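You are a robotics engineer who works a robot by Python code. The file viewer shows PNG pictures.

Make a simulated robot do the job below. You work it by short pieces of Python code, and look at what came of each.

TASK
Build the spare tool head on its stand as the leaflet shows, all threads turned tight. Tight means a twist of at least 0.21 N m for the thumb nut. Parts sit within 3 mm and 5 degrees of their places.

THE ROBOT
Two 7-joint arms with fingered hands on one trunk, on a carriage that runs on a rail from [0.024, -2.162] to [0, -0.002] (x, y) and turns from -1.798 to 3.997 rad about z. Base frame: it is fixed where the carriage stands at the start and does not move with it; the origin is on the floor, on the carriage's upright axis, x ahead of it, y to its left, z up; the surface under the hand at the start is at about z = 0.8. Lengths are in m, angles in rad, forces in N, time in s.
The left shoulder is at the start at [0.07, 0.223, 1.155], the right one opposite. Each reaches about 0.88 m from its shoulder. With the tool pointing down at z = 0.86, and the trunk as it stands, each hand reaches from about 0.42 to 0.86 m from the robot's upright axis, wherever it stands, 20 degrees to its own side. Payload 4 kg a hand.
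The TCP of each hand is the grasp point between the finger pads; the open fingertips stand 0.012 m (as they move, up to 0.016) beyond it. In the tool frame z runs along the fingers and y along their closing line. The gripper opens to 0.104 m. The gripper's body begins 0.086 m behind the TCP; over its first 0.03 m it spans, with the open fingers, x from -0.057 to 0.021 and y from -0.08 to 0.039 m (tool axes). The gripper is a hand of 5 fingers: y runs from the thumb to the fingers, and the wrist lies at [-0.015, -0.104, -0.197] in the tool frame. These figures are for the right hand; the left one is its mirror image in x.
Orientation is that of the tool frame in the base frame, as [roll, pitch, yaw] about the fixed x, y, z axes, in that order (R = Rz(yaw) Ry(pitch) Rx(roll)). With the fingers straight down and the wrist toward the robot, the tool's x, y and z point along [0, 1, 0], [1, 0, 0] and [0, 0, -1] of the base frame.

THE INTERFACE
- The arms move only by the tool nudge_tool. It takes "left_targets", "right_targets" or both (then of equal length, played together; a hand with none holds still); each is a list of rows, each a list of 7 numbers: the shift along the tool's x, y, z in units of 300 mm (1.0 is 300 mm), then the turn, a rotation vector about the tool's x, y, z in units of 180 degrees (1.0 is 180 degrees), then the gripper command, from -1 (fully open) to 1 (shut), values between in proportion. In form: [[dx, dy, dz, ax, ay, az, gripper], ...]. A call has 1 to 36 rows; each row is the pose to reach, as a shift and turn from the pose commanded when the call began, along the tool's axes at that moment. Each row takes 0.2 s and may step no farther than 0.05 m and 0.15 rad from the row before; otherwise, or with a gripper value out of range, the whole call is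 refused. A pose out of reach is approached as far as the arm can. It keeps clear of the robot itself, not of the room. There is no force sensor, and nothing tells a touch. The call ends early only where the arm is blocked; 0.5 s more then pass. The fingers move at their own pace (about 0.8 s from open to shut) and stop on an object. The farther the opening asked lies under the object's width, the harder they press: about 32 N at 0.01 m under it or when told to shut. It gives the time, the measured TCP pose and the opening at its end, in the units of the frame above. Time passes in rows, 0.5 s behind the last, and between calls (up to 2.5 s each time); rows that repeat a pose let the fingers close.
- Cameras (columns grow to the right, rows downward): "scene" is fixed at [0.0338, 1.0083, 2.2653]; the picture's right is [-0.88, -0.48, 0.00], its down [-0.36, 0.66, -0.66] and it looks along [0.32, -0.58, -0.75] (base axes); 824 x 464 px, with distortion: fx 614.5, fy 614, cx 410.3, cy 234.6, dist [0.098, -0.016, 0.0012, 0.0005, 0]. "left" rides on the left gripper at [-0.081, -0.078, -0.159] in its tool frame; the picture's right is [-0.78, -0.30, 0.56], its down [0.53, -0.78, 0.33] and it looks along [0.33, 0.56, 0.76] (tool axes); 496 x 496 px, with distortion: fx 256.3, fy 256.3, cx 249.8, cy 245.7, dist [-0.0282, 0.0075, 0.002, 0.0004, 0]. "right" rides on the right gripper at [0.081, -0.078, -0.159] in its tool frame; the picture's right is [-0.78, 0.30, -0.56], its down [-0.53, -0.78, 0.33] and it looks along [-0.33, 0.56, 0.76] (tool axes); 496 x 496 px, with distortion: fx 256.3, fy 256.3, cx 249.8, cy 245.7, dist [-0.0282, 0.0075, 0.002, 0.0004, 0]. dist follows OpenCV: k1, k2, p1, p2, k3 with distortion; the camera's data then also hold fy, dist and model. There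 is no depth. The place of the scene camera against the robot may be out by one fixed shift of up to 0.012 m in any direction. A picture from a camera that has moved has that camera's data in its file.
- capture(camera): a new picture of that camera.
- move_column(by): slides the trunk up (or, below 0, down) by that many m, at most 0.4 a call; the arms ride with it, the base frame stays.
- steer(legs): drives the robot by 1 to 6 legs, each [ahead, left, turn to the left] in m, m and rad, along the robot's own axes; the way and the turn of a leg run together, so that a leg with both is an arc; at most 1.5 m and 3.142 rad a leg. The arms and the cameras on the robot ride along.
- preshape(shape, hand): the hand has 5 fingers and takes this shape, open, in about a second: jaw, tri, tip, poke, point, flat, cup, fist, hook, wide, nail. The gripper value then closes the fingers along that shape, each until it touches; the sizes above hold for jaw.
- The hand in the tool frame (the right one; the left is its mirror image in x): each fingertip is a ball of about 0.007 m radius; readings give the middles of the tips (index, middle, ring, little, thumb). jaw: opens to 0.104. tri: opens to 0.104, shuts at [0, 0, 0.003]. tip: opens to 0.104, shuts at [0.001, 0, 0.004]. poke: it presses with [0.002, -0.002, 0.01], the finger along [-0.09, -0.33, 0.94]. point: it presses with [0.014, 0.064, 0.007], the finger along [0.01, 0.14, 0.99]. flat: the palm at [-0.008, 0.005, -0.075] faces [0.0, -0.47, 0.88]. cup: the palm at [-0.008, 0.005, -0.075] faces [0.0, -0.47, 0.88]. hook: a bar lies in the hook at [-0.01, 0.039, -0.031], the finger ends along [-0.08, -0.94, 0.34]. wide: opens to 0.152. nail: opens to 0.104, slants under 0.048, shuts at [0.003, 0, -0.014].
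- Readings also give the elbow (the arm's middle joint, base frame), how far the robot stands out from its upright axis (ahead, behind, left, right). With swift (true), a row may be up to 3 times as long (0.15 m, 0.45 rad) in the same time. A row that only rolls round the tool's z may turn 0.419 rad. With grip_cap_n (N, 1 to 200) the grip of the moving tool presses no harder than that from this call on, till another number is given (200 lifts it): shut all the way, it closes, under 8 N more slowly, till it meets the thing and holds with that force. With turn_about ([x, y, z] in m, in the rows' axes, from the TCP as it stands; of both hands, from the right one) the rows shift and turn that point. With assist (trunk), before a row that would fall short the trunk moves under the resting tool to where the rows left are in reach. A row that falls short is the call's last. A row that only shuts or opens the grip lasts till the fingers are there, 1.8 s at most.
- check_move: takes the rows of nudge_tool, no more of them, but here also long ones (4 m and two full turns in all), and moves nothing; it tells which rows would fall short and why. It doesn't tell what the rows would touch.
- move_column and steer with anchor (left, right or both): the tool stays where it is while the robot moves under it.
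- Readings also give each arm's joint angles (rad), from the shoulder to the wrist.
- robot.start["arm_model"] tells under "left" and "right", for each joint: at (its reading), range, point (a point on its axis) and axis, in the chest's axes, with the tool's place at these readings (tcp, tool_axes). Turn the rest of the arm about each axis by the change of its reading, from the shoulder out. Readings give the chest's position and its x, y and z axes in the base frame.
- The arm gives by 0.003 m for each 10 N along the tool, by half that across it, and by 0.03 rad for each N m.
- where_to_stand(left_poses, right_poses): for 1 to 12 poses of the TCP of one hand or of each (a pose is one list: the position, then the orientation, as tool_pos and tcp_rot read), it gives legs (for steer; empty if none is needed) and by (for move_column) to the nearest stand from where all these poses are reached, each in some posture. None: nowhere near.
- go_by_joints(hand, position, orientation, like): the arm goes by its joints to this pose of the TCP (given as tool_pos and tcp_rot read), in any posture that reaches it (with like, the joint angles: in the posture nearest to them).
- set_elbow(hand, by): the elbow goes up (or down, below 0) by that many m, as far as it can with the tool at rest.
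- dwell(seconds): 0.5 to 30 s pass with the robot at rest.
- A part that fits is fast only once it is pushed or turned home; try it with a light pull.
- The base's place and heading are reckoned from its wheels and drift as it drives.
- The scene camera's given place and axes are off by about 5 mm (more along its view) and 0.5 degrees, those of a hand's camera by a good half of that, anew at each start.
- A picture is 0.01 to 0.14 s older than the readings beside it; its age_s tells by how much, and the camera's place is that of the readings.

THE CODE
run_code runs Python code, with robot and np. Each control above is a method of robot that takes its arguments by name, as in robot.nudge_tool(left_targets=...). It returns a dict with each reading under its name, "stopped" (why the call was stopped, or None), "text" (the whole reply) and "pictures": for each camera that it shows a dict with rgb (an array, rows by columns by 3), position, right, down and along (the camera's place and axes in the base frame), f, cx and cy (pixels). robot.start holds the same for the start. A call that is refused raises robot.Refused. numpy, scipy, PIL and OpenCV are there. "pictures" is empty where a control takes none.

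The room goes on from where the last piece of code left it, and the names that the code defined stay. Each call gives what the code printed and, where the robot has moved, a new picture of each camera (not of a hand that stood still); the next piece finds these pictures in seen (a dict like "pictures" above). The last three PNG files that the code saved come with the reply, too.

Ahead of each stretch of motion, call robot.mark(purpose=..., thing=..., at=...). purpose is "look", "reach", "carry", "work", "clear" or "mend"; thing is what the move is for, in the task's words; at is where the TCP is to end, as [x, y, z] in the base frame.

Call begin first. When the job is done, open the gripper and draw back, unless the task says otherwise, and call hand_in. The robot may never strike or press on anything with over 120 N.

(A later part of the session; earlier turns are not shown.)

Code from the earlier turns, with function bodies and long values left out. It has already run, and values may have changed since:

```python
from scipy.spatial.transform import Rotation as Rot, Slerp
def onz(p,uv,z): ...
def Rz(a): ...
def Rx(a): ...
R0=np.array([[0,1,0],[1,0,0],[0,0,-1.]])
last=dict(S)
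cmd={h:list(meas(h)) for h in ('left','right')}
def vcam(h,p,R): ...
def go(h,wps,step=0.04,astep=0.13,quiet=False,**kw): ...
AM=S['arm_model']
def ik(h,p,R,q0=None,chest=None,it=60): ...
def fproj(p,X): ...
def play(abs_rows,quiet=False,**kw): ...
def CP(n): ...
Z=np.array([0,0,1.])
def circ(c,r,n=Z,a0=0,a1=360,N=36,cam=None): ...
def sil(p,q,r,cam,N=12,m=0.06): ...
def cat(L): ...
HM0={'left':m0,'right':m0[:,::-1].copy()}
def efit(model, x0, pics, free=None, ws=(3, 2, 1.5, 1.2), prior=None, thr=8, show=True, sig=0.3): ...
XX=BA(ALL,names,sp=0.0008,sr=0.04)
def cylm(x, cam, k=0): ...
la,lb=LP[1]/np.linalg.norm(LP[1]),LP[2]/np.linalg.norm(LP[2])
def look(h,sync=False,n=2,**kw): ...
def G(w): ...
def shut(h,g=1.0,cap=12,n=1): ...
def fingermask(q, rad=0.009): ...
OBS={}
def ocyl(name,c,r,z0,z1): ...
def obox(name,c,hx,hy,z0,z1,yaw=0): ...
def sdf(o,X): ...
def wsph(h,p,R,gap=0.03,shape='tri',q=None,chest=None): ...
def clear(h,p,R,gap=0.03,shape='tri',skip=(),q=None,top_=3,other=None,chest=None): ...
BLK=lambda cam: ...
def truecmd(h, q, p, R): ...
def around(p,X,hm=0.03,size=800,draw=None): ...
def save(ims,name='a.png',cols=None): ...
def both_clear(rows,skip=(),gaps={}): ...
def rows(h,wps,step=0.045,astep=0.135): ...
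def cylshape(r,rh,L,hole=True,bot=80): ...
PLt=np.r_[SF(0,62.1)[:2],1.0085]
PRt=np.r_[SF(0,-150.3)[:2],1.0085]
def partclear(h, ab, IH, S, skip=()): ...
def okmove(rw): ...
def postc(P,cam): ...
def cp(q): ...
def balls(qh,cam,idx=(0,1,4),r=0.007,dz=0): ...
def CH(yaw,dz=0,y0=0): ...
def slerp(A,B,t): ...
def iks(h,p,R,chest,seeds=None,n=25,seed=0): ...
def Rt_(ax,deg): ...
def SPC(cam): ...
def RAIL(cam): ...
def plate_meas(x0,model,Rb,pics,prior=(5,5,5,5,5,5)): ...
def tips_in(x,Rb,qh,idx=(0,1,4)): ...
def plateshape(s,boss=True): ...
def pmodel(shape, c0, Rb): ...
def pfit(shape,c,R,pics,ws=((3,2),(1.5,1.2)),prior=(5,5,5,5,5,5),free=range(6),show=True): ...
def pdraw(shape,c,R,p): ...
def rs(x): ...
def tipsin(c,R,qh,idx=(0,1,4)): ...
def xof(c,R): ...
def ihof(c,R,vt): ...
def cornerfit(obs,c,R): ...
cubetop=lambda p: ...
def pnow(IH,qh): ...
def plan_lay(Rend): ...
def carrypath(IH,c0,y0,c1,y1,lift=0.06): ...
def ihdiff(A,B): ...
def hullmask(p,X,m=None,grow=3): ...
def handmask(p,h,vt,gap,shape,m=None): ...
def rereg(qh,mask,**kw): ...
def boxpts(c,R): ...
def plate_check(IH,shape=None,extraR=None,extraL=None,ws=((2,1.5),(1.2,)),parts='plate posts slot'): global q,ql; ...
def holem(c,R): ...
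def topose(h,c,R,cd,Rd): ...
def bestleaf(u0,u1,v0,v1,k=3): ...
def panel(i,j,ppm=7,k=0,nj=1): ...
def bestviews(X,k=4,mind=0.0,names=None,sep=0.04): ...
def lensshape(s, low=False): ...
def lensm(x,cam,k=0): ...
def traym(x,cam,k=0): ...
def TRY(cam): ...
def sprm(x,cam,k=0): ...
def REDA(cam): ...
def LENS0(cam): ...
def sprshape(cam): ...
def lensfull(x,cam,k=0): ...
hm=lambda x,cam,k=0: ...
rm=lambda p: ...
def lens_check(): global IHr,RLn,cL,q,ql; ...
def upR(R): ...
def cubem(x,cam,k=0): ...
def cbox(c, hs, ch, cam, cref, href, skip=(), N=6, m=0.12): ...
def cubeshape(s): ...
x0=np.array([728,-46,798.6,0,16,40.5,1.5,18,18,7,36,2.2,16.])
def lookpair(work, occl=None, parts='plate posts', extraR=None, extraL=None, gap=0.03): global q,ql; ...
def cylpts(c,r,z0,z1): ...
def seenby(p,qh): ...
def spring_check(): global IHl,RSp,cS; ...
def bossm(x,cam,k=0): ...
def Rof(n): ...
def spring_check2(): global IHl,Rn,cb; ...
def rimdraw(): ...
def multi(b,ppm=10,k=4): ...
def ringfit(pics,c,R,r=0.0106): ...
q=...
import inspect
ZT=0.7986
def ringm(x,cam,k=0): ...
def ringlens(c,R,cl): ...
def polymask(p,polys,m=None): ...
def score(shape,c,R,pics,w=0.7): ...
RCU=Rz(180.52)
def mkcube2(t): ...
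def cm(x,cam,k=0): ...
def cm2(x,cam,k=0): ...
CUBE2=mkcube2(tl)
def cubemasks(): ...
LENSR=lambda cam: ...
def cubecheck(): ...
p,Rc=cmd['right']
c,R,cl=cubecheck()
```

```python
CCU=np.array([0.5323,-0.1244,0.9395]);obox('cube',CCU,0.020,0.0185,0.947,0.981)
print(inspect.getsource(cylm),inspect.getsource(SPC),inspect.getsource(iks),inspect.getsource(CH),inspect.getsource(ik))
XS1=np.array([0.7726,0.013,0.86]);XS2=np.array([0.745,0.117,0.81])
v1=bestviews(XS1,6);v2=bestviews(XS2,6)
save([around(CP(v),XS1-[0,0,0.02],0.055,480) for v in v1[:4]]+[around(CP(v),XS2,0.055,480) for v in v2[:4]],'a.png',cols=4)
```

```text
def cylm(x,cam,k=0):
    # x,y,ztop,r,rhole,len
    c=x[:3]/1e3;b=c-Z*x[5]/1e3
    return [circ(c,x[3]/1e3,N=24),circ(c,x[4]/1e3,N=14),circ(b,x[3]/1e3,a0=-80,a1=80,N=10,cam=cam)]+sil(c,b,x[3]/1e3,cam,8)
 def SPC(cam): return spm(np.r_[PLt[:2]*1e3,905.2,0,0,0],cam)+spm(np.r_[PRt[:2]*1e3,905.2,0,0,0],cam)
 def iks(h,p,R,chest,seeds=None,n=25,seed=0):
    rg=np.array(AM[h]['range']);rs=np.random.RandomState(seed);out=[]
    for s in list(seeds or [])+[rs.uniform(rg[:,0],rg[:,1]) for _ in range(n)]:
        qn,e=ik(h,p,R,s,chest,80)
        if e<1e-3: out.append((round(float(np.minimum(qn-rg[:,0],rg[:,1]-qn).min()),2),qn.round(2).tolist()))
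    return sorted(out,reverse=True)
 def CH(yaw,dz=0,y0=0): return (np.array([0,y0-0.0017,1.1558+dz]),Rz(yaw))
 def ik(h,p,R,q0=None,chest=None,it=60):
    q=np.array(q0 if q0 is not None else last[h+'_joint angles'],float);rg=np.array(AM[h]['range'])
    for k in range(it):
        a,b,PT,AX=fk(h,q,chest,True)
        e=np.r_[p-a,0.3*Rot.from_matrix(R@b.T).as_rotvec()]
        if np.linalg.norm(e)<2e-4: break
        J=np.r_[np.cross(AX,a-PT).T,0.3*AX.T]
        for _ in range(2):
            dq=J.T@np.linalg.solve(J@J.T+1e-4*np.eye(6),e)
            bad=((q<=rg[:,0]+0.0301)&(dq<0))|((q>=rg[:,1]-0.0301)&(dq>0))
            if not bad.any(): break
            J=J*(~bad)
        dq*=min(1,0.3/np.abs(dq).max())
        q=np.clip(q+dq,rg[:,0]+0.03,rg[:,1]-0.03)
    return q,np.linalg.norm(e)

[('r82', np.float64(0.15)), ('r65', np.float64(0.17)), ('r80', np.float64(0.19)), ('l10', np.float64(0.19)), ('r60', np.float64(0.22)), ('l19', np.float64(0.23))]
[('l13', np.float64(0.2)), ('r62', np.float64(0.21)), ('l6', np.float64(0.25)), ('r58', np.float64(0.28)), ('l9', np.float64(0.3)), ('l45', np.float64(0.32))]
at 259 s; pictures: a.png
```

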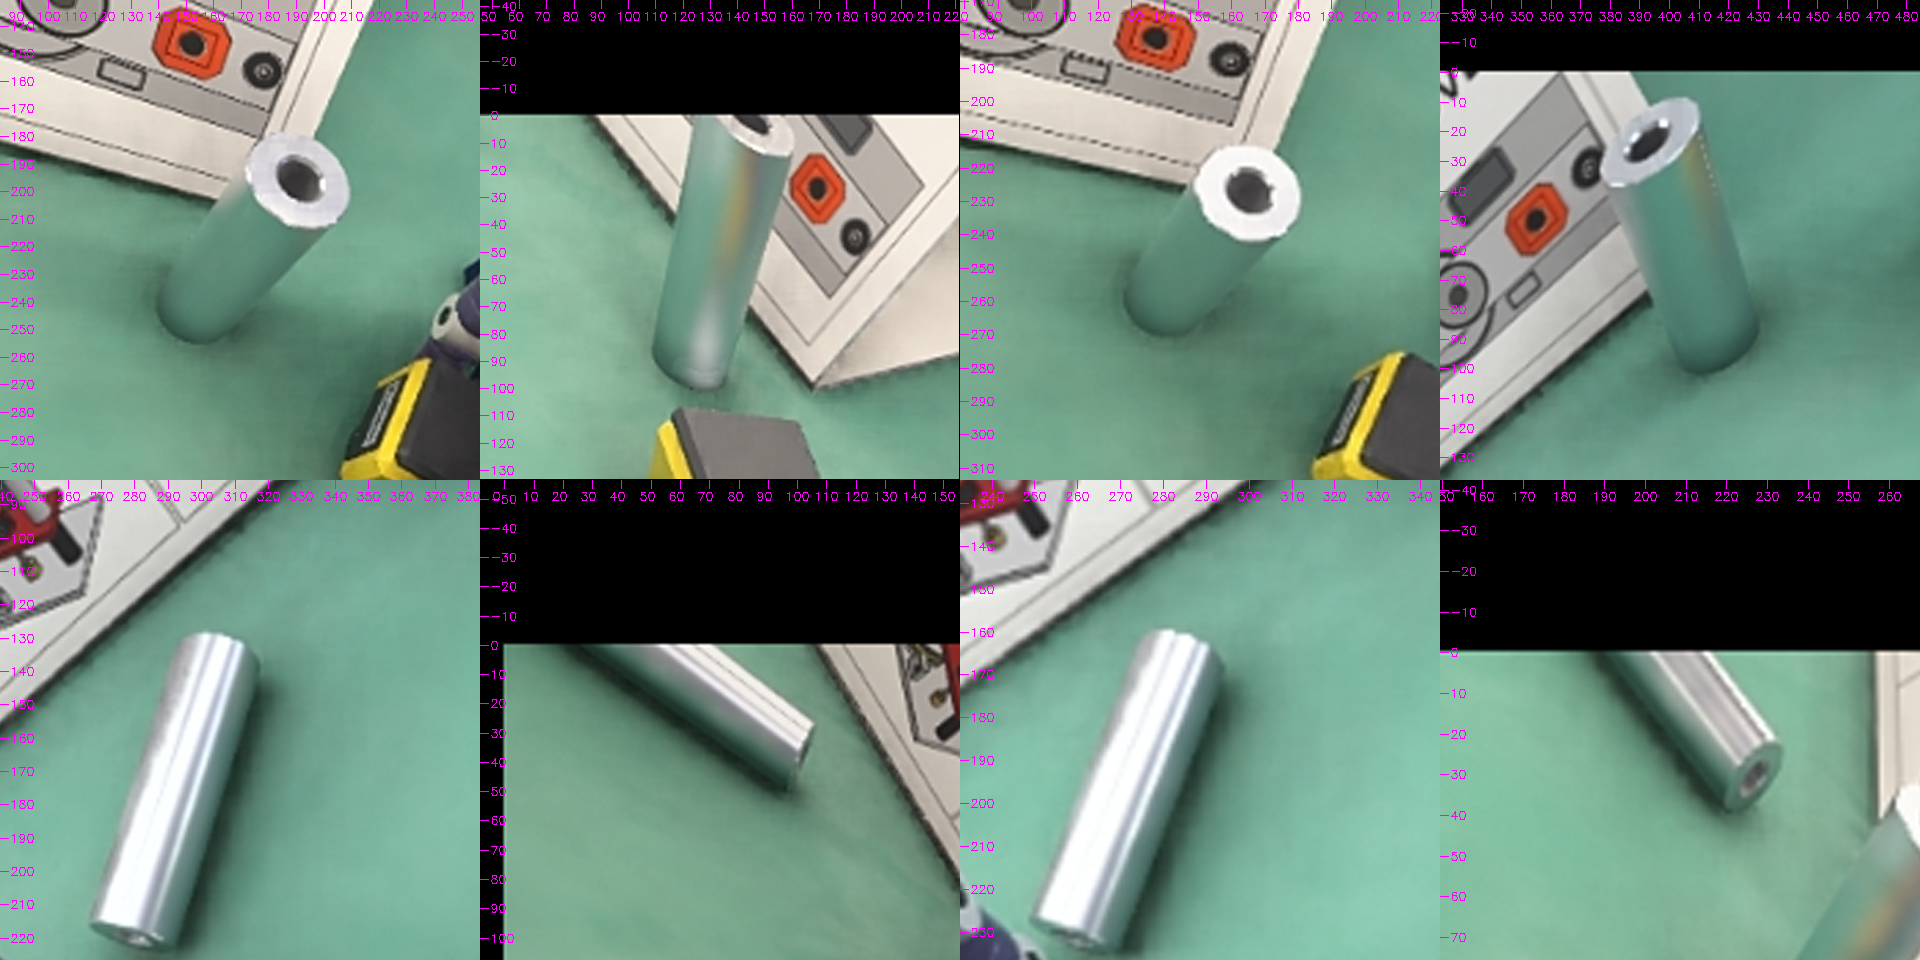

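```python
def s1m(x,cam,k=0): return cylm(np.r_[x[:5],x[2]-ZT*1e3],cam)
xs1=efit(s1m,[772.6,13,871.6,11,4.7],[CP(v) for v in v1]+[CP('l9')],ws=(4,3,2,1.2))
a=onz(CP('l13'),np.array([304,137.]),ZT+0.011);b=onz(CP('l13'),np.array([280,219.5]),ZT+0.011);print(a,b,np.linalg.norm(a-b))
def lym(x,cam,k=0):
    d=np.array([np.cos(np.radians(x[2])),np.sin(np.radians(x[2])),0]);c=np.array([x[0],x[1],ZT*1e3+x[3]])/1e3;L=x[4]/2e3;r=x[3]/1e3
    o=sil(c-d*L,c+d*L,r,cam,12)
    for s in(-1,1):
        e=c+s*d*L
        if (cam-(np.array([x0[0],x0[1],810])/1e3+s*d*0.036))@(s*d)>0.02: o+=[circ(e,r,d,N=18),circ(e,xs1[4]/1e3,d,N=10)]
        else: o+=[circ(e,r,d,a0=-70,a1=70,N=10,cam=cam)]
    return o
x0=[(a+b)[0]*500,(a+b)[1]*500,np.degrees(np.arctan2(*(a-b)[1::-1])),xs1[3],xs1[2]-ZT*1e3]
vv=['l13','l6','l9','r62','r58','l87']
xs2=efit(lym,x0,[CP(v) for v in vv],ws=(3,2,1.5,1.2))
save([around(CP(v),XS1-[0,0,0.02],0.055,480,draw=[cat(s1m(xs1,CP(v)['position']))[0]]) for v in v1[:4]]+[around(CP(v),XS2,0.055,480,draw=[cat(lym(xs2,CP(v)['position']))[0]]) for v in ['l13','l6','r58','l87']],'a.png',cols=4)
for k in OBS:
    if k.startswith('leaf'): print(k,OBS[k])
```

```text
fit [771.52  12.59 872.71  10.98   4.47] 
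 sd [0.04 0.03 0.04 0.03 0.04] n [51, 39, 54, 54, 53, 62, 60] med px 0.3
[0.7665 0.1138 0.8096] [0.7141 0.1655 0.8096] 0.07363005974577916
fit [740.71 139.52 -45.99  10.4   75.2 ] 
 sd [0.05 0.04 0.12 0.03 0.08] n [53, 56, 60, 34, 39, 59] med px 0.22
leaf0 ('b', array([0.815, 0.19 ]), array([0.012, 0.21 ]), 0.799, np.float64(0.83), -6)
leaf1 ('b', array([0.8364, 0.1881]), array([0.012, 0.21 ]), 0.799, np.float64(0.8657142857142857), -6)
leaf2 ('b', array([0.8579, 0.1863]), array([0.012, 0.21 ]), 0.799, np.float64(0.9014285714285714), -6)
leaf3 ('b', array([0.8793, 0.1844]), array([0.012, 0.21 ]), 0.799, np.float64(0.937142857142857), -6)
leaf4 ('b', array([0.9221, 0.1807]), array([0.012, 0.21 ]), 0.799, np.float64(1.0085714285714285), -6)
leaf6 ('b', array([0.9436, 0.1789]), array([0.012, 0.21 ]), 0.799, np.float64(1.0442857142857143), -6)
leaf7 ('b', array([0.965, 0.177]), array([0.012, 0.21 ]), 0.799, np.float64(1.08), -6)
at 259 s; pictures: a.png
```

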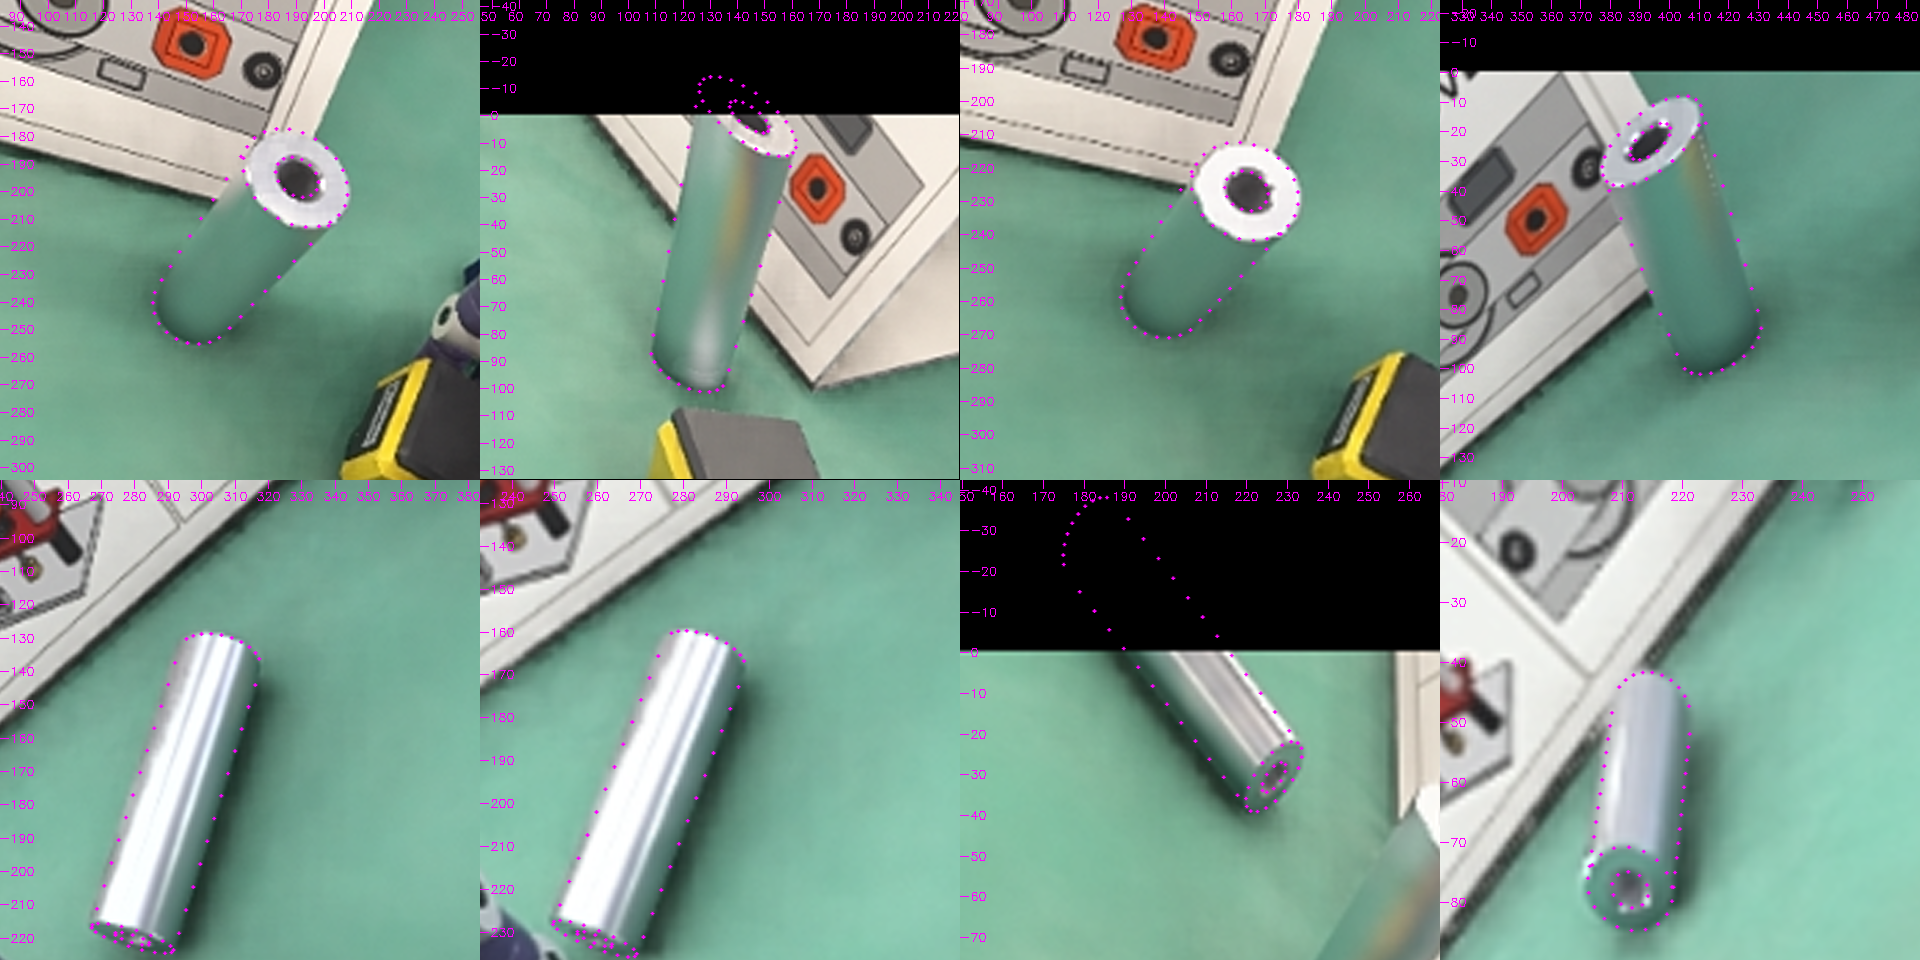

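```python
S1=np.array([xs1[0],xs1[1],872.9])/1e3;S2=np.array([xs2[0],xs2[1],ZT*1e3+10.8])/1e3;D2=np.array([np.cos(np.radians(xs2[2])),np.sin(np.radians(xs2[2])),0]);LS=0.0745;RS=0.0108
ocyl('silver1',S1,0.011,0.799,0.873);obox('silver2',S2,0.0375,0.011,0.799,0.8205,xs2[2])
chest=(np.array(last['chest position']),np.array(last['chest axes']).T);print(chest[0])
ql0=np.array(last['left_joint angles'])
def tryp(h,p,R,gap=0.03,shape='tri',skip=(),q0=None,ch=None,lab=''):
    qq,e=ik(h,np.array(p),R,q0 if q0 is not None else last[h+'_joint angles'],ch,150);rg=np.array(AM[h]['range'])
    X,r_,nm=wsph(h,np.array(p,float),R,gap,shape,qq,ch)
    print(lab,'err',round(e*1e3,1),'q',qq.round(2).tolist(),'margin',np.minimum(qq-rg[:,0],rg[:,1]-qq).min().round(2),clear(h,p,R,gap,shape,skip,qq,3))
    return qq
for ps in(-20,-30,-45): tryp('left',S1-[0,0,0.008],Rz(ps)@R0,0.04,skip=('silver1',),lab='stand pick %d'%ps)
for ps in(-30,-45,-60):
    for z in(1.08,0.979): tryp('left',[PRt[0],PRt[1],z],Rz(ps)@R0,0.022,skip=('postR','spR'),lab='R post %d %.2f'%(ps,z))
for be in(0,5,10,15):
    Rp=Rt_(D2,-be)@Rz(xs2[2]+90)@R0;print(Rp[:,2].round(2))
    tryp('left',S2+D2*0.018+[0,0,0.004],Rp,0.04,skip=('silver1','silver2'),lab='lying pick %d'%be)
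def HS(a,h='left'):
    z=np.array([np.cos(np.radians(a)),np.sin(np.radians(a)),0]);x=-Z if h=='left' else Z;return np.c_[x,np.cross(z,x),z]
for a in(-30,-45,-60,-75,-90):
    for z in(1.07,0.969): tryp('left',[PLt[0],PLt[1],z],HS(a),0.022,skip=('postL','spL'),lab='L post HS %d %.2f'%(a,z))
```

```text
[ 0.0002 -0.1522  1.2178]
stand pick -20 err 0.0 q [1.43, 0.32, -1.89, 0.75, 1.69, -0.58, 0.1] margin 0.67 [(-4.9, 'leaf1', 'middle'), (3.4, 'leaf2', 'middle'), (21.4, 'leaf0', 'index')]
stand pick -30 err 0.0 q [1.39, 0.31, -1.79, 0.64, 1.88, -0.64, -0.31] margin 0.61 [(-4.8, 'leaf1', 'middle'), (4.2, 'leaf2', 'middle'), (17.3, 'leaf3', 'little')]
stand pick -45 err 0.2 q [1.34, 0.18, -1.64, 0.31, 2.11, -0.85, -0.9] margin 0.28 [(-3.0, 'leaf1', 'middle'), (7.8, 'leaf2', 'middle'), (11.4, 'leaf3', 'little')]
R post -30 1.08 err 0.0 q [1.87, 0.14, -1.74, 1.64, 1.29, -1.08, 1.11] margin 0.54 [(132.1, 'spring', 'thumb'), (145.8, 'cube', 'thumb'), (151.9, 'boss', 'thumb')]
R post -30 0.98 err 0.0 q [1.64, 0.14, -1.77, 1.65, 1.02, -1.06, 1.19] margin 0.54 [(39.3, 'spring', 'thumb'), (53.0, 'red', 'middle'), (54.8, 'boss', 'thumb')]
R post -45 1.08 err 0.0 q [1.88, 0.19, -1.76, 1.62, 1.43, -0.92, 0.77] margin 0.59 [(131.2, 'spring', 'thumb'), (142.8, 'cube', 'thumb'), (151.2, 'boss', 'thumb')]
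R post -45 0.98 err 0.0 q [1.68, 0.18, -1.82, 1.63, 1.17, -0.86, 0.88] margin 0.58 [(36.5, 'spring', 'thumb'), (53.0, 'boss', 'thumb'), (53.0, 'red', 'middle')]
R post -60 1.08 err 0.0 q [1.85, 0.21, -1.75, 1.56, 1.64, -0.84, 0.35] margin 0.61 [(130.5, 'spring', 'thumb'), (140.6, 'cube', 'thumb'), (150.6, 'bit', 'thumb')]
R post -60 0.98 err 0.0 q [1.69, 0.19, -1.84, 1.57, 1.42, -0.72, 0.44] margin 0.6 [(34.3, 'spring', 'thumb'), (51.7, 'boss', 'thumb'), (53.0, 'red', 'middle')]
Traceback (most recent call last):
  File "code211", line 14, in <module>
    Rp=Rt_(D2,-be)@Rz(xs2[2]+90)@R0;print(Rp[:,2].round(2))
       ~~~^^^^^^^^
  File "code113", line 9, in Rt_
    def Rt_(ax,deg): return Rot.from_rotvec(np.radians(deg)*np.eye(3)[ax]).as_matrix()
                                                            ~~~~~~~~~^^^^
IndexError: arrays used as indices must be of integer (or boolean) type
at 259 s; pictures: none, as the robot has not moved
```

```python
print(la,lb)
def Rax(a,deg): a=np.array(a,float);return Rot.from_rotvec(np.radians(deg)*a/np.linalg.norm(a)).as_matrix()
for be in(0,5,10,15):
    Rp=Rax(D2,-be)@Rz(xs2[2]+90)@R0;print(Rp[:,2].round(2))
    tryp('left',S2+D2*0.018+[0,0,0.004],Rp,0.04,skip=('silver1','silver2'),lab='lying pick %d'%be)
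def HS(a,h='left'):
    z=np.array([np.cos(np.radians(a)),np.sin(np.radians(a)),0]);x=-Z if h=='left' else Z;return np.c_[x,np.cross(z,x),z]
for a in(-30,-45,-60,-75,-90):
    for z in(1.07,0.969): tryp('left',[PLt[0],PLt[1],z],HS(a),0.022,skip=('postL','spL'),lab='L post HS %d %.2f'%(a,z))
```

```text
[-0.0937 -0.9956 -0.0073] [-0.4965  0.0533 -0.8664]
[ 0.  0. -1.]
lying pick 0 err 0.1 q [1.3, 0.32, -1.75, 0.7, 0.91, -1.04, 1.48] margin 0.67 [(0.9, 'table', 'index'), (3.7, 'leaf0', 'index'), (20.2, 'leaf1', 'index')]
[-0.06 -0.06 -1.  ]
lying pick 5 err 0.1 q [1.32, 0.28, -1.82, 0.6, 1.11, -1.0, 1.36] margin 0.56 [(-1.4, 'table', 'index'), (1.4, 'leaf0', 'index'), (17.5, 'leaf1', 'index')]
[-0.12 -0.12 -0.98]
lying pick 10 err 0.0 q [1.33, 0.22, -1.86, 0.43, 1.32, -0.99, 1.18] margin 0.39 [(-3.7, 'table', 'index'), (0.2, 'leaf0', 'index'), (13.9, 'leaf1', 'index')]
[-0.19 -0.18 -0.97]
lying pick 15 err 4.1 q [1.29, 0.06, -1.88, 0.06, 1.58, -1.01, 0.88] margin 0.03 [(-5.9, 'table', 'index'), (-3.6, 'leaf0', 'index'), (9.6, 'leaf1', 'index')]
L post HS -30 1.07 err 0.0 q [1.27, 0.62, -1.88, 2.27, 2.69, 1.85, 0.2] margin 0.16 [(71.9, 'cube', 'little'), (104.5, 'lenstop', 'little'), (107.6, 'bluering', 'little')]
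L post HS -30 0.97 err 0.0 q [0.93, 0.61, -1.79, 2.04, 2.41, 1.7, 0.23] margin 0.31 [(12.0, 'red', 'little'), (16.2, 'cube', 'thumb'), (29.7, 'lenstop', 'thumb')]
L post HS -45 1.07 err 0.1 q [1.2, 0.84, -1.8, 2.3, 2.58, 1.4, 0.19] margin 0.21 [(78.6, 'cube', 'little'), (109.1, 'red', 'little'), (109.4, 'lenstop', 'little')]
L post HS -45 0.97 err 0.0 q [0.57, 0.78, -1.35, 2.08, 2.24, 1.12, 0.13] margin 0.44 [(15.4, 'red', 'little'), (18.5, 'cube', 'thumb'), (32.0, 'lenstop', 'thumb')]
L post HS -60 1.07 err 0.1 q [0.71, 0.98, -1.2, 2.26, 2.56, 0.78, 0.01] margin 0.26 [(84.6, 'cube', 'little'), (109.9, 'red', 'little'), (112.7, 'lenstop', 'little')]
L post HS -60 0.97 err 0.0 q [0.04, 0.62, -0.59, 2.04, 2.43, 0.34, -0.34] margin 0.44 [(19.0, 'red', 'little'), (21.6, 'cube', 'thumb'), (35.3, 'lenstop', 'thumb')]
L post HS -75 1.07 err 0.0 q [0.47, 0.97, -0.83, 2.14, 2.83, 0.27, -0.28] margin 0.03 [(82.5, 'cube', 'middle'), (110.0, 'red', 'little'), (113.3, 'lenstop', 'little')]
L post HS -75 0.97 err 0.1 q [0.16, 0.74, -0.62, 1.93, 2.82, 0.03, -0.57] margin 0.04 [(22.6, 'red', 'little'), (25.5, 'cube', 'thumb'), (39.3, 'lenstop', 'thumb')]
L post HS -90 1.07 err 0.0 q [0.65, 1.01, -0.95, 1.97, 2.82, -0.12, -0.16] margin 0.05 [(80.3, 'cube', 'middle'), (109.4, 'red', 'little'), (112.3, 'lenstop', 'little')]
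L post HS -90 0.97 err 0.0 q [0.38, 0.84, -0.8, 1.77, 2.83, -0.28, -0.42] margin 0.03 [(20.5, 'red', 'little'), (30.1, 'cube', 'index'), (39.4, 'bluering', 'middle')]
at 259 s; pictures: none, as the robot has not moved
```

```python
nl=np.cross(la,lb);nl*=np.sign(-nl[0]);P_=np.array(list(XX.values()) if isinstance(XX,dict) else XX);print(nl,((P_-P_[0])@nl).std(),P_.min(0),P_.max(0))
for k in [k for k in OBS if k.startswith('leaf')]: del OBS[k]
_sdf=sdf
def sdf(o,X):
    if o[0]=='leaf':
        d=(X-o[1])@o[2];e=np.maximum(-0.035-X[:,1],X[:,1]-0.42)
        return np.where(e>0,np.hypot(np.maximum(d,0),e),d)
    return _sdf(o,X)
OBS['leaflet']=('leaf',P_.mean(0)+nl*0.001,nl)
ocyl('battery',[0.590,-0.360],0.022,0.799,0.895)
for ps in(-20,-30): tryp('left',S1-[0,0,0.008],Rz(ps)@R0,0.04,skip=('silver1',),lab='stand pick %d'%ps)
tryp('left',S2+D2*0.018+[0,0,0.004],Rz(44)@R0,0.04,skip=('silver1','silver2'))
for p_,ps in [((0.60,-0.40,0.96),90),((0.59,-0.40,0.95),80),((0.58,-0.40,0.95),75)]:
    v=vcam('right',np.array(p_),Rz(ps)@R0);X=np.array([PRt,PRt+[0,0,0.08],PLt,PLt+[0,0,0.08],PRt-[0,0,0.096]]);uv=fproj(v,X)
    print(p_,ps,v['position'].round(3),uv.round().tolist(),[int(HM0['right'][int(np.clip(u[1],0,495)),int(np.clip(u[0],0,495))]) for u in uv]);tryp('right',np.array(p_),Rz(ps)@R0,0.045)
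```

```text
[-0.863   0.0775  0.4993] 0.0952303527687233 [ 0.4075 -0.5697  0.8047] [0.9788 0.381  1.0488]
stand pick -20 err 0.0 q [1.43, 0.32, -1.89, 0.75, 1.69, -0.58, 0.1] margin 0.67 [(-17.3, 'leaflet', 'middle'), (52.4, 'table', 'index'), (83.7, 'railL', 'index')]
stand pick -30 err 0.0 q [1.39, 0.31, -1.79, 0.64, 1.88, -0.64, -0.31] margin 0.61 [(-17.2, 'leaflet', 'middle'), (52.4, 'table', 'index'), (79.7, 'silver2', 'thumb')]
 err 0.1 q [1.3, 0.32, -1.75, 0.7, 0.91, -1.04, 1.48] margin 0.67 [(-15.0, 'leaflet', 'index'), (0.9, 'table', 'index'), (122.3, 'postL', 'forearm')]
(0.6, -0.4, 0.96) 90 [ 0.519 -0.478  1.119] [[263.0, 104.0], [347.0, -0.0], [306.0, 27.0], [362.0, -47.0], [210.0, 171.0]] [0, 0, 0, 0, 0]
 err 0.0 q [1.55, 0.83, -1.72, 1.23, 2.25, -1.19, -1.34] margin 0.62 [(51.5, 'battery', 'index'), (56.5, 'ctrl', 'index'), (86.8, 'postR', 'index')]
(0.59, -0.4, 0.95) 80 [ 0.497 -0.463  1.109] [[255.0, 91.0], [348.0, -35.0], [281.0, -11.0], [338.0, -106.0], [201.0, 165.0]] [0, 0, 0, 0, 0]
 err 0.0 q [1.56, 0.9, -1.77, 1.37, 2.2, -1.03, -1.15] margin 0.66 [(41.5, 'battery', 'index'), (46.5, 'ctrl', 'index'), (82.0, 'red', 'index')]
(0.58, -0.4, 0.95) 75 [ 0.482 -0.454  1.109] [[253.0, 93.0], [347.0, -33.0], [267.0, -23.0], [323.0, -127.0], [199.0, 168.0]] [0, 0, 0, 0, 0]
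 err 0.0 q [1.59, 0.95, -1.81, 1.47, 2.16, -0.94, -1.03] margin 0.7 [(41.5, 'battery', 'index'), (46.5, 'ctrl', 'index'), (80.1, 'red', 'index')]
at 259 s; pictures: none, as the robot has not moved
```

```python
PL_=P_[(P_[:,0]>0.79)&(P_[:,1]>-0.04)&(P_[:,2]>0.81)];print(len(PL_),((PL_-PL_.mean(0))@nl).std())
OBS['leaflet']=('leaf',PL_.mean(0)+nl*0.001,nl)
for ps in(-20,-30): tryp('left',S1-[0,0,0.008],Rz(ps)@R0,0.04,skip=('silver1',),lab='stand pick %d'%ps)
tryp('left',S2+D2*0.018+[0,0,0.004],Rz(44)@R0,0.04,skip=('silver1','silver2'))
pr,Rr=cmd['right'];p1=pr+[0,0,0.004]
POR=np.array([0.60,-0.40,0.985]);ROR=Rz(90)@R0
rr=rows('right',[(p1,Rr,1,0.004),(p1,Rr,G(0.045)),(p1+[0,-0.001,0.03],Rr,G(0.045),0.015),(p1+[0.035,-0.035,0.05],Rr,G(0.045)),([0.605,-0.24,1.015],Rr,G(0.045)),(POR,ROR,G(0.045))])
RS1=Rz(-25)@R0;PH=S1+[0,0,0.030]
rl=rows('left',[([0.62,0.045,0.935],slerp(cmd['left'][1],RS1,0.5),G(0.044)),(PH+[-0.02,0,0.012],RS1,G(0.042)),(PH,RS1,G(0.04))])
both_clear({'right':rr,'left':rl},skip=('cube','lenstop','bluering'),gaps={'right':0.045})
both_clear({'right':rr[2:]},gaps={'right':0.045})
```

```text
83 6.844809523142972e-05
stand pick -20 err 0.0 q [1.43, 0.32, -1.89, 0.75, 1.69, -0.58, 0.1] margin 0.67 [(22.7, 'leaflet', 'middle'), (52.4, 'table', 'index'), (83.7, 'railL', 'index')]
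stand pick -30 err 0.0 q [1.39, 0.31, -1.79, 0.64, 1.88, -0.64, -0.31] margin 0.61 [(22.9, 'leaflet', 'middle'), (52.4, 'table', 'index'), (79.7, 'silver2', 'thumb')]
 err 0.1 q [1.3, 0.32, -1.75, 0.7, 0.91, -1.04, 1.48] margin 0.67 [(0.9, 'table', 'index'), (25.1, 'leaflet', 'index'), (122.3, 'postL', 'forearm')]
rows {'right': 14, 'left': 8} [(7.1, 'right', 'postL', 'middle', 0), (20.9, 'left', 'silver1', 'thumb', 7), (23.8, 'right', 'lens', 'thumb', 0), (39.9, 'right', 'red', 'thumb', 0), (41.7, 'left', 'leaflet', 'middle', 7), (47.0, 'right', 'postR', 'index', 11), (51.6, 'right', 'spL', 'middle', 0)] {'right': np.float64(0.0002), 'left': np.float64(0.0002)} {'right': [1.6, 0.8, -1.7, 1.2, 2.2, -1.2, -1.3], 'left': [1.5, 0.4, -1.8, 0.8, 1.7, -0.7, -0.0]}
rows {'right': 12} [(0.9, 'right', 'cube', 'thumb', 0), (7.2, 'right', 'postL', 'middle', 0), (15.3, 'right', 'lenstop', 'thumb', 0), (19.4, 'right', 'bluering', 'thumb', 0), (47.0, 'right', 'postR', 'index', 9), (73.7, 'right', 'spring', 'thumb', 6), (76.5, 'right', 'battery', 'index', 11)] {'right': np.float64(0.0002)} {'right': [1.6, 0.8, -1.7, 1.2, 2.2, -1.2, -1.3]}
at 259 s; pictures: none, as the robot has not moved
```

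```python
g=G(0.048)
rr=rows('right',[(p1,Rr,1,0.004),(p1,Rr,g),(p1+[0,0,0.03],Rr,g,0.015),(p1+[0.035,-0.035,0.05],Rr,g),([0.605,-0.24,1.015],Rr,g),(POR,ROR,g)])
robot.mark(purpose='clear',thing='yellow camera cube',at=POR.tolist())
r=play({'right':rr[:4]},quiet=True)
robot.mark(purpose='reach',thing='standing silver spacer',at=PH.tolist())
if okmove({'right':rr[4:],'left':rl}):
    r=play({'right':rr[4:],'left':rl})
    q=look('right',parts='plate posts',extra=[REDA,BLK,RAIL]);ql=look('left',stand=False)
    c,R=pfit(CUBE2,CCU,RCU,[q],ws=((2,1.5),(1.2,)),prior=(1,1,1,1,1,3))
    x1=efit(s1m,xs1,[fingermask(cp(ql))],free=[0,1],ws=(3,2,1.2))
    save([around(q,CCU+[0,0,0.01],0.05,700,draw=[pdraw(CUBE2,c,R,q)]),around(ql,S1-[0,0,0.02],0.05,700,draw=[cat(s1m(x1,ql['position']))[0]])],'a.png')
```

```text
every row is in reach
right pos [ 0.5996 -0.401   0.9849] err mm [-0.4 -1.  -0.1] rot err deg [ 0.09  0.06 -0.17] gap 0.0481 t 263.1
left pos [0.7695 0.01   0.903 ] err mm [-2.  -2.6  0.1] rot err deg [ 0.19 -0.13 -0.1 ] gap 0.0406 t 263.1
r103 reg: leaf 38 edges 375 med px 0.24 d mm [ 1.  -0.3  0.9] sd [0.15 0.13 0.23]
  vis tcp [ 601.3 -401.4  985.3] vis-cmd [ 1.3 -1.4  0.3] [ 0.08  0.03 -0.23]
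l99 reg: leaf 1 edges 0 med px 0.02 d mm [ 0.3 -0.9  0.4] sd [1.15 0.42 0.34]
  vis tcp [769.1  12.5 904.4] vis-cmd [-2.4 -0.1  1.5] [ 0.2  -0.16 -0.1 ]
fit [ 532.28 -123.62  940.45    0.16   -0.02   -0.02] 
 sd [0.23 0.64 0.36 0.33 0.39 0.46] n [113] med px 0.18
fit [772.68  13.52 872.71  10.98   4.47] 
 sd [0.08 0.08 0.   0.   0.  ] n [57] med px 0.17
at 263 s; pictures: scene, right, left, a.png
```

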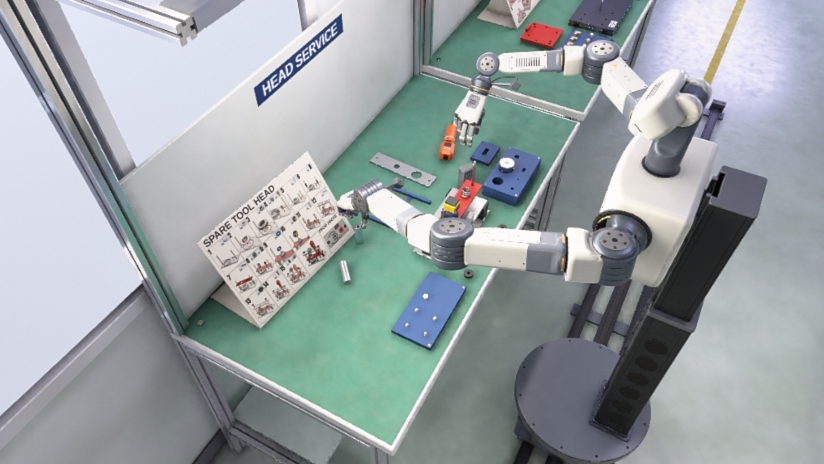

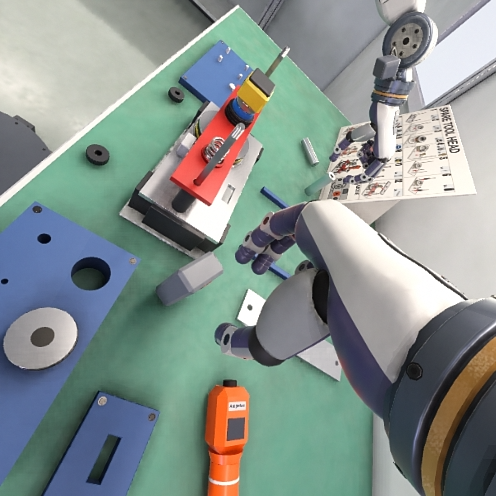

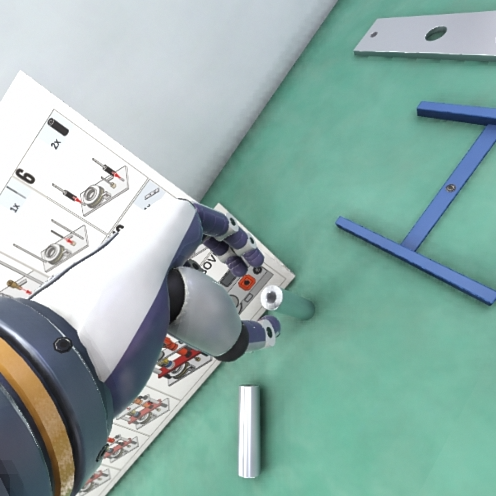

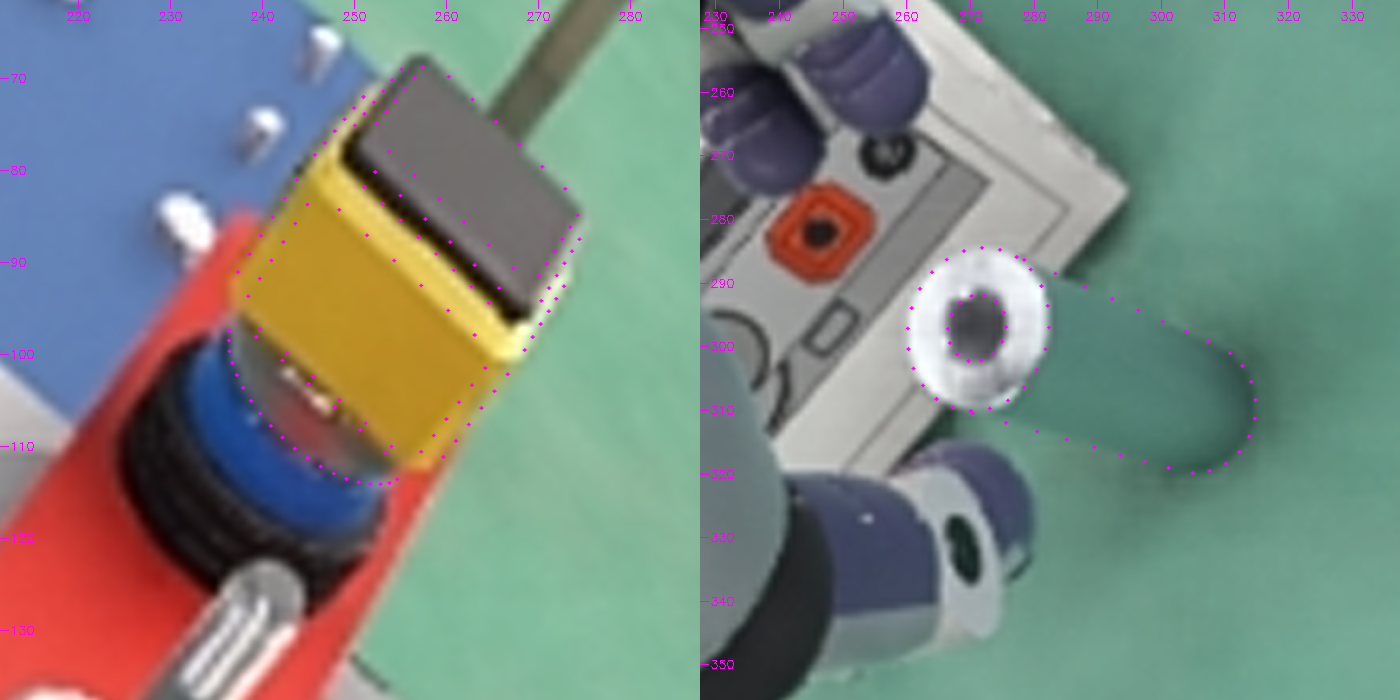

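```python
S1v=np.array([x1[0],x1[1],872.7])/1e3
Rg=RS1@Rx(-1.2)
p,R=truecmd('left',ql,S1v-[0,0,0.008]-0.0013*RS1[:,1],Rg)
rw=rows('left',[(p+[0,0,0.022],R,G(0.038),0.02),(p,R,G(0.036),0.012)])
r=play({'left':rw},quiet=True)
ql=look('left',stand=False)
SPS_=cylshape(0.0109,0.0046,0.0743)
c,R=pfit(SPS_,S1v,np.eye(3),[fingermask(cp(ql))],free=[0,1],ws=((3,2),(1.2,)));tipsin(c,R,ql);print((c-ql['vt'][0])@ql['vt'][1]*1e3)
save([around(ql,S1-[0,0,0.02],0.05,700,draw=[pdraw(SPS_,c,R,ql),(balls(ql,ql['position']),(0,255,255))])],'a.png')
```

```text
l100 reg: leaf 0 edges 0 med px None d mm [0. 0. 0.] sd [1.2 1.2 1.2]
  vis tcp [772.   14.2 863.4] vis-cmd [-1.9  0.   0.2] [ 0.25 -0.21 -0.13]
fit [771.31  12.35 872.7    0.     0.     0.  ] 
 sd [0.08 0.06 0.   0.   0.   0.  ] n [53] med px 0.16
tips in the part frame [[19.6, -17.0, -13.3], [27.3, -0.1, -12.5], [-22.1, 12.8, -12.8]]
[-1.9531  0.3307 -9.2826]
at 264 s; pictures: scene, left, a.png
```

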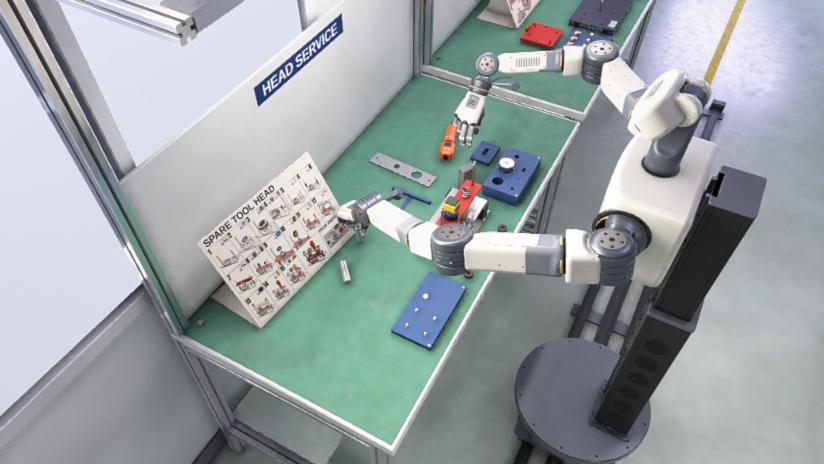

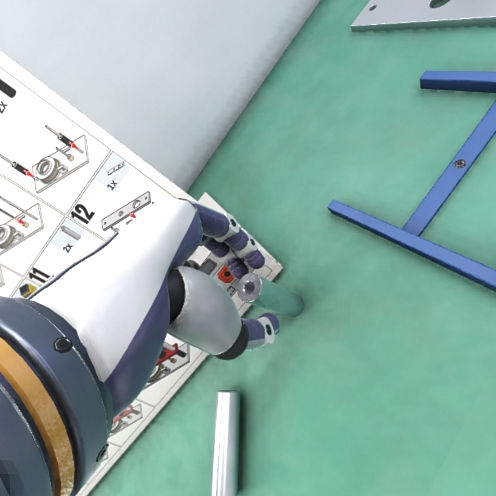

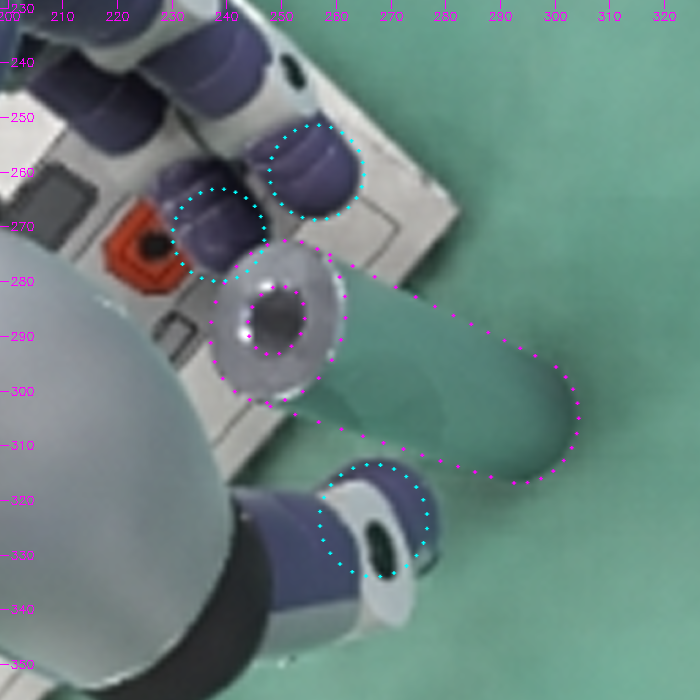

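```python
p,Rc=cmd['left'];p=p+Rc@np.array([-0.0018,-0.0009,0])
r=go('left',[(p,Rc,G(0.031))],quiet=True)
shut('left',1.0,12)
ql=look('left',stand=False)
c,R=pfit(SPS_,c,np.eye(3),[fingermask(cp(ql))],free=[0,1,3,4],ws=((3,2),(1.2,)));tipsin(c,R,ql);print((c-ql['vt'][0])@ql['vt'][1]*1e3,R[:,2])
save([around(ql,S1-[0,0,0.02],0.05,700,draw=[pdraw(SPS_,c,R,ql),(balls(ql,ql['position']),(0,255,255))])],'a.png')
```

```text
left pos [0.7705 0.0117 0.8636] err mm [-1.8 -1.2  0.4] rot err deg [ 0.2  -0.14 -0.32] gap 0.0158 t 266.0
[[-0.0095, 0.0136, 0.0045], [0.0089, 0.0127, 0.0046], [0.0, -0.0159, 0.003]]
l101 reg: leaf 1 edges 0 med px 0.03 d mm [0.1 0.7 1.3] sd [1.13 0.43 0.37]
  vis tcp [770.8  13.7 863.6] vis-cmd [-1.5  0.8  0.4] [ 0.15 -0.06 -0.23]
fit [771.45  12.77 872.7    0.    -0.01   0.  ] 
 sd [0.13 0.11 0.   0.18 0.16 0.  ] n [26] med px 0.08
tips in the part frame [[7.7, -13.6, -13.3], [14.7, 3.5, -13.5], [-15.0, 7.6, -12.3]]
[-0.5592  1.1265 -9.0572] [-0.0043 -0.0026  1.    ]
at 266 s; pictures: scene, left, a.png
```

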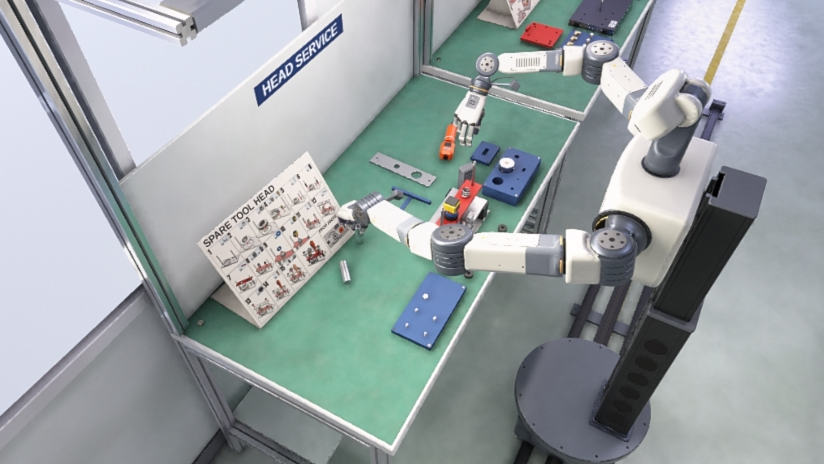

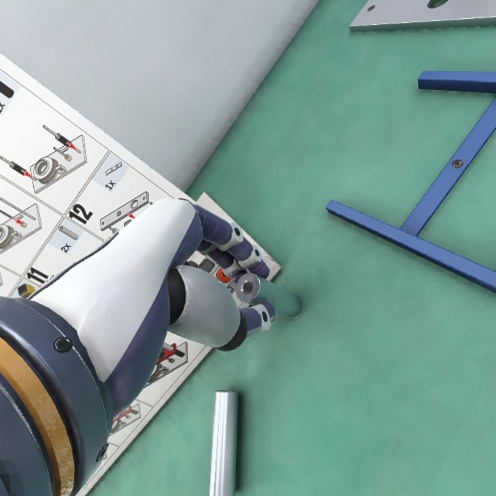

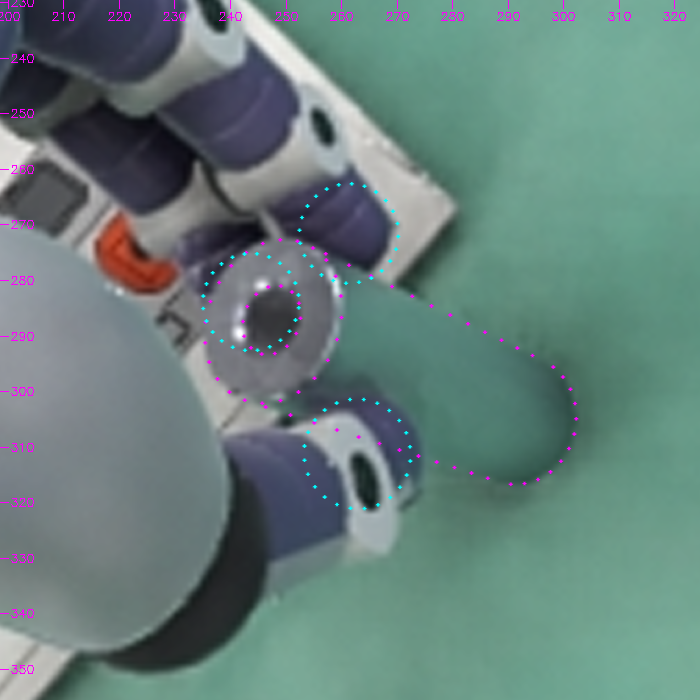

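```python
IHl=ihof(c,np.eye(3),ql['vt']);del OBS['silver1']
p0,Rc=cmd['left'];Rt=Rz(-15)@Rc
pt=PRt+[0,0,0.0045+0.0743]-Rz(-15)@(c-ql['vt'][0])-np.array([0,0.001,0])
rl=rows('left',[(p0+[-0.002,0,0.02],Rc,1,0.012),([0.73,-0.04,0.96],Rc,1),([0.64,-0.17,1.06],Rt,1),(pt+[0.03,0.02,0.014],Rt,1),(pt+[0,0,0.007],Rt,1,0.025),(pt,Rt,1,0.01)])
SSP=np.array([[0,0,-z,0.011] for z in np.linspace(0.008,0.066,6)])
both_clear({'left':rl},gaps={'left':0.02});partclear('left',rl,IHl,SSP)
if okmove({'left':rl}):
    robot.mark(purpose='carry',thing='silver spacer',at=pt.tolist())
    r=play({'left':rl})
    lookpair('left',occl=[cylpts(PRt,0.013,1.01,1.09)])
    c,R=pnow(IHl,ql)
    save([around(p,PRt+[0,0,0.025],0.06,900,draw=[pdraw(SPS_,c,R,p),(postc(PRt,p['position']),(0,255,255))]) for p in (ql,q)],'a.png')
```

```text
rows {'left': 16} [(31.4, 'left', 'leaflet', 'middle', 0), (53.7, 'left', 'table', 'thumb', 0), (56.7, 'left', 'postR', 'thumb', 15), (66.3, 'left', 'other index', 'index', 15), (85.1, 'left', 'silver2', 'thumb', 0), (87.1, 'left', 'railL', 'index', 0), (96.2, 'left', 'cube', 'thumb', 9)] {'left': np.float64(0.0002)} {'left': [2.0, 0.2, -1.9, 1.7, 1.4, -0.9, 1.0]}
left part clearance [(-0.4, 'table', 0), (1.3, 'postR', 15), (18.8, 'leaflet', 0), (76.5, 'railL', 3), (79.1, 'cube', 10)]
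every row is in reach
left pos [ 0.5332 -0.276   1.0777] err mm [-0.4 -1.3 -0.5] rot err deg [-0.23  0.06 -0.04] gap 0.0129 t 269.8
r104 reg: leaf 57 edges 302 med px 0.18 d mm [-0.2  0.1 -0. ] sd [0.15 0.14 0.24]
  vis tcp [ 601.8 -400.4  984.8] vis-cmd [ 1.8 -0.4 -0.2] [-0.12  0.08 -0.29]
l102 reg: leaf 0 edges 350 med px 0.22 d mm [ 2.8 -0.7  1.2] sd [0.19 0.22 0.29]
  vis tcp [ 534.7 -274.8 1078.3] vis-cmd [ 1.1 -0.1  0.1] [-0.15  0.48  0.06]
at 270 s; pictures: scene, left, a.png
```

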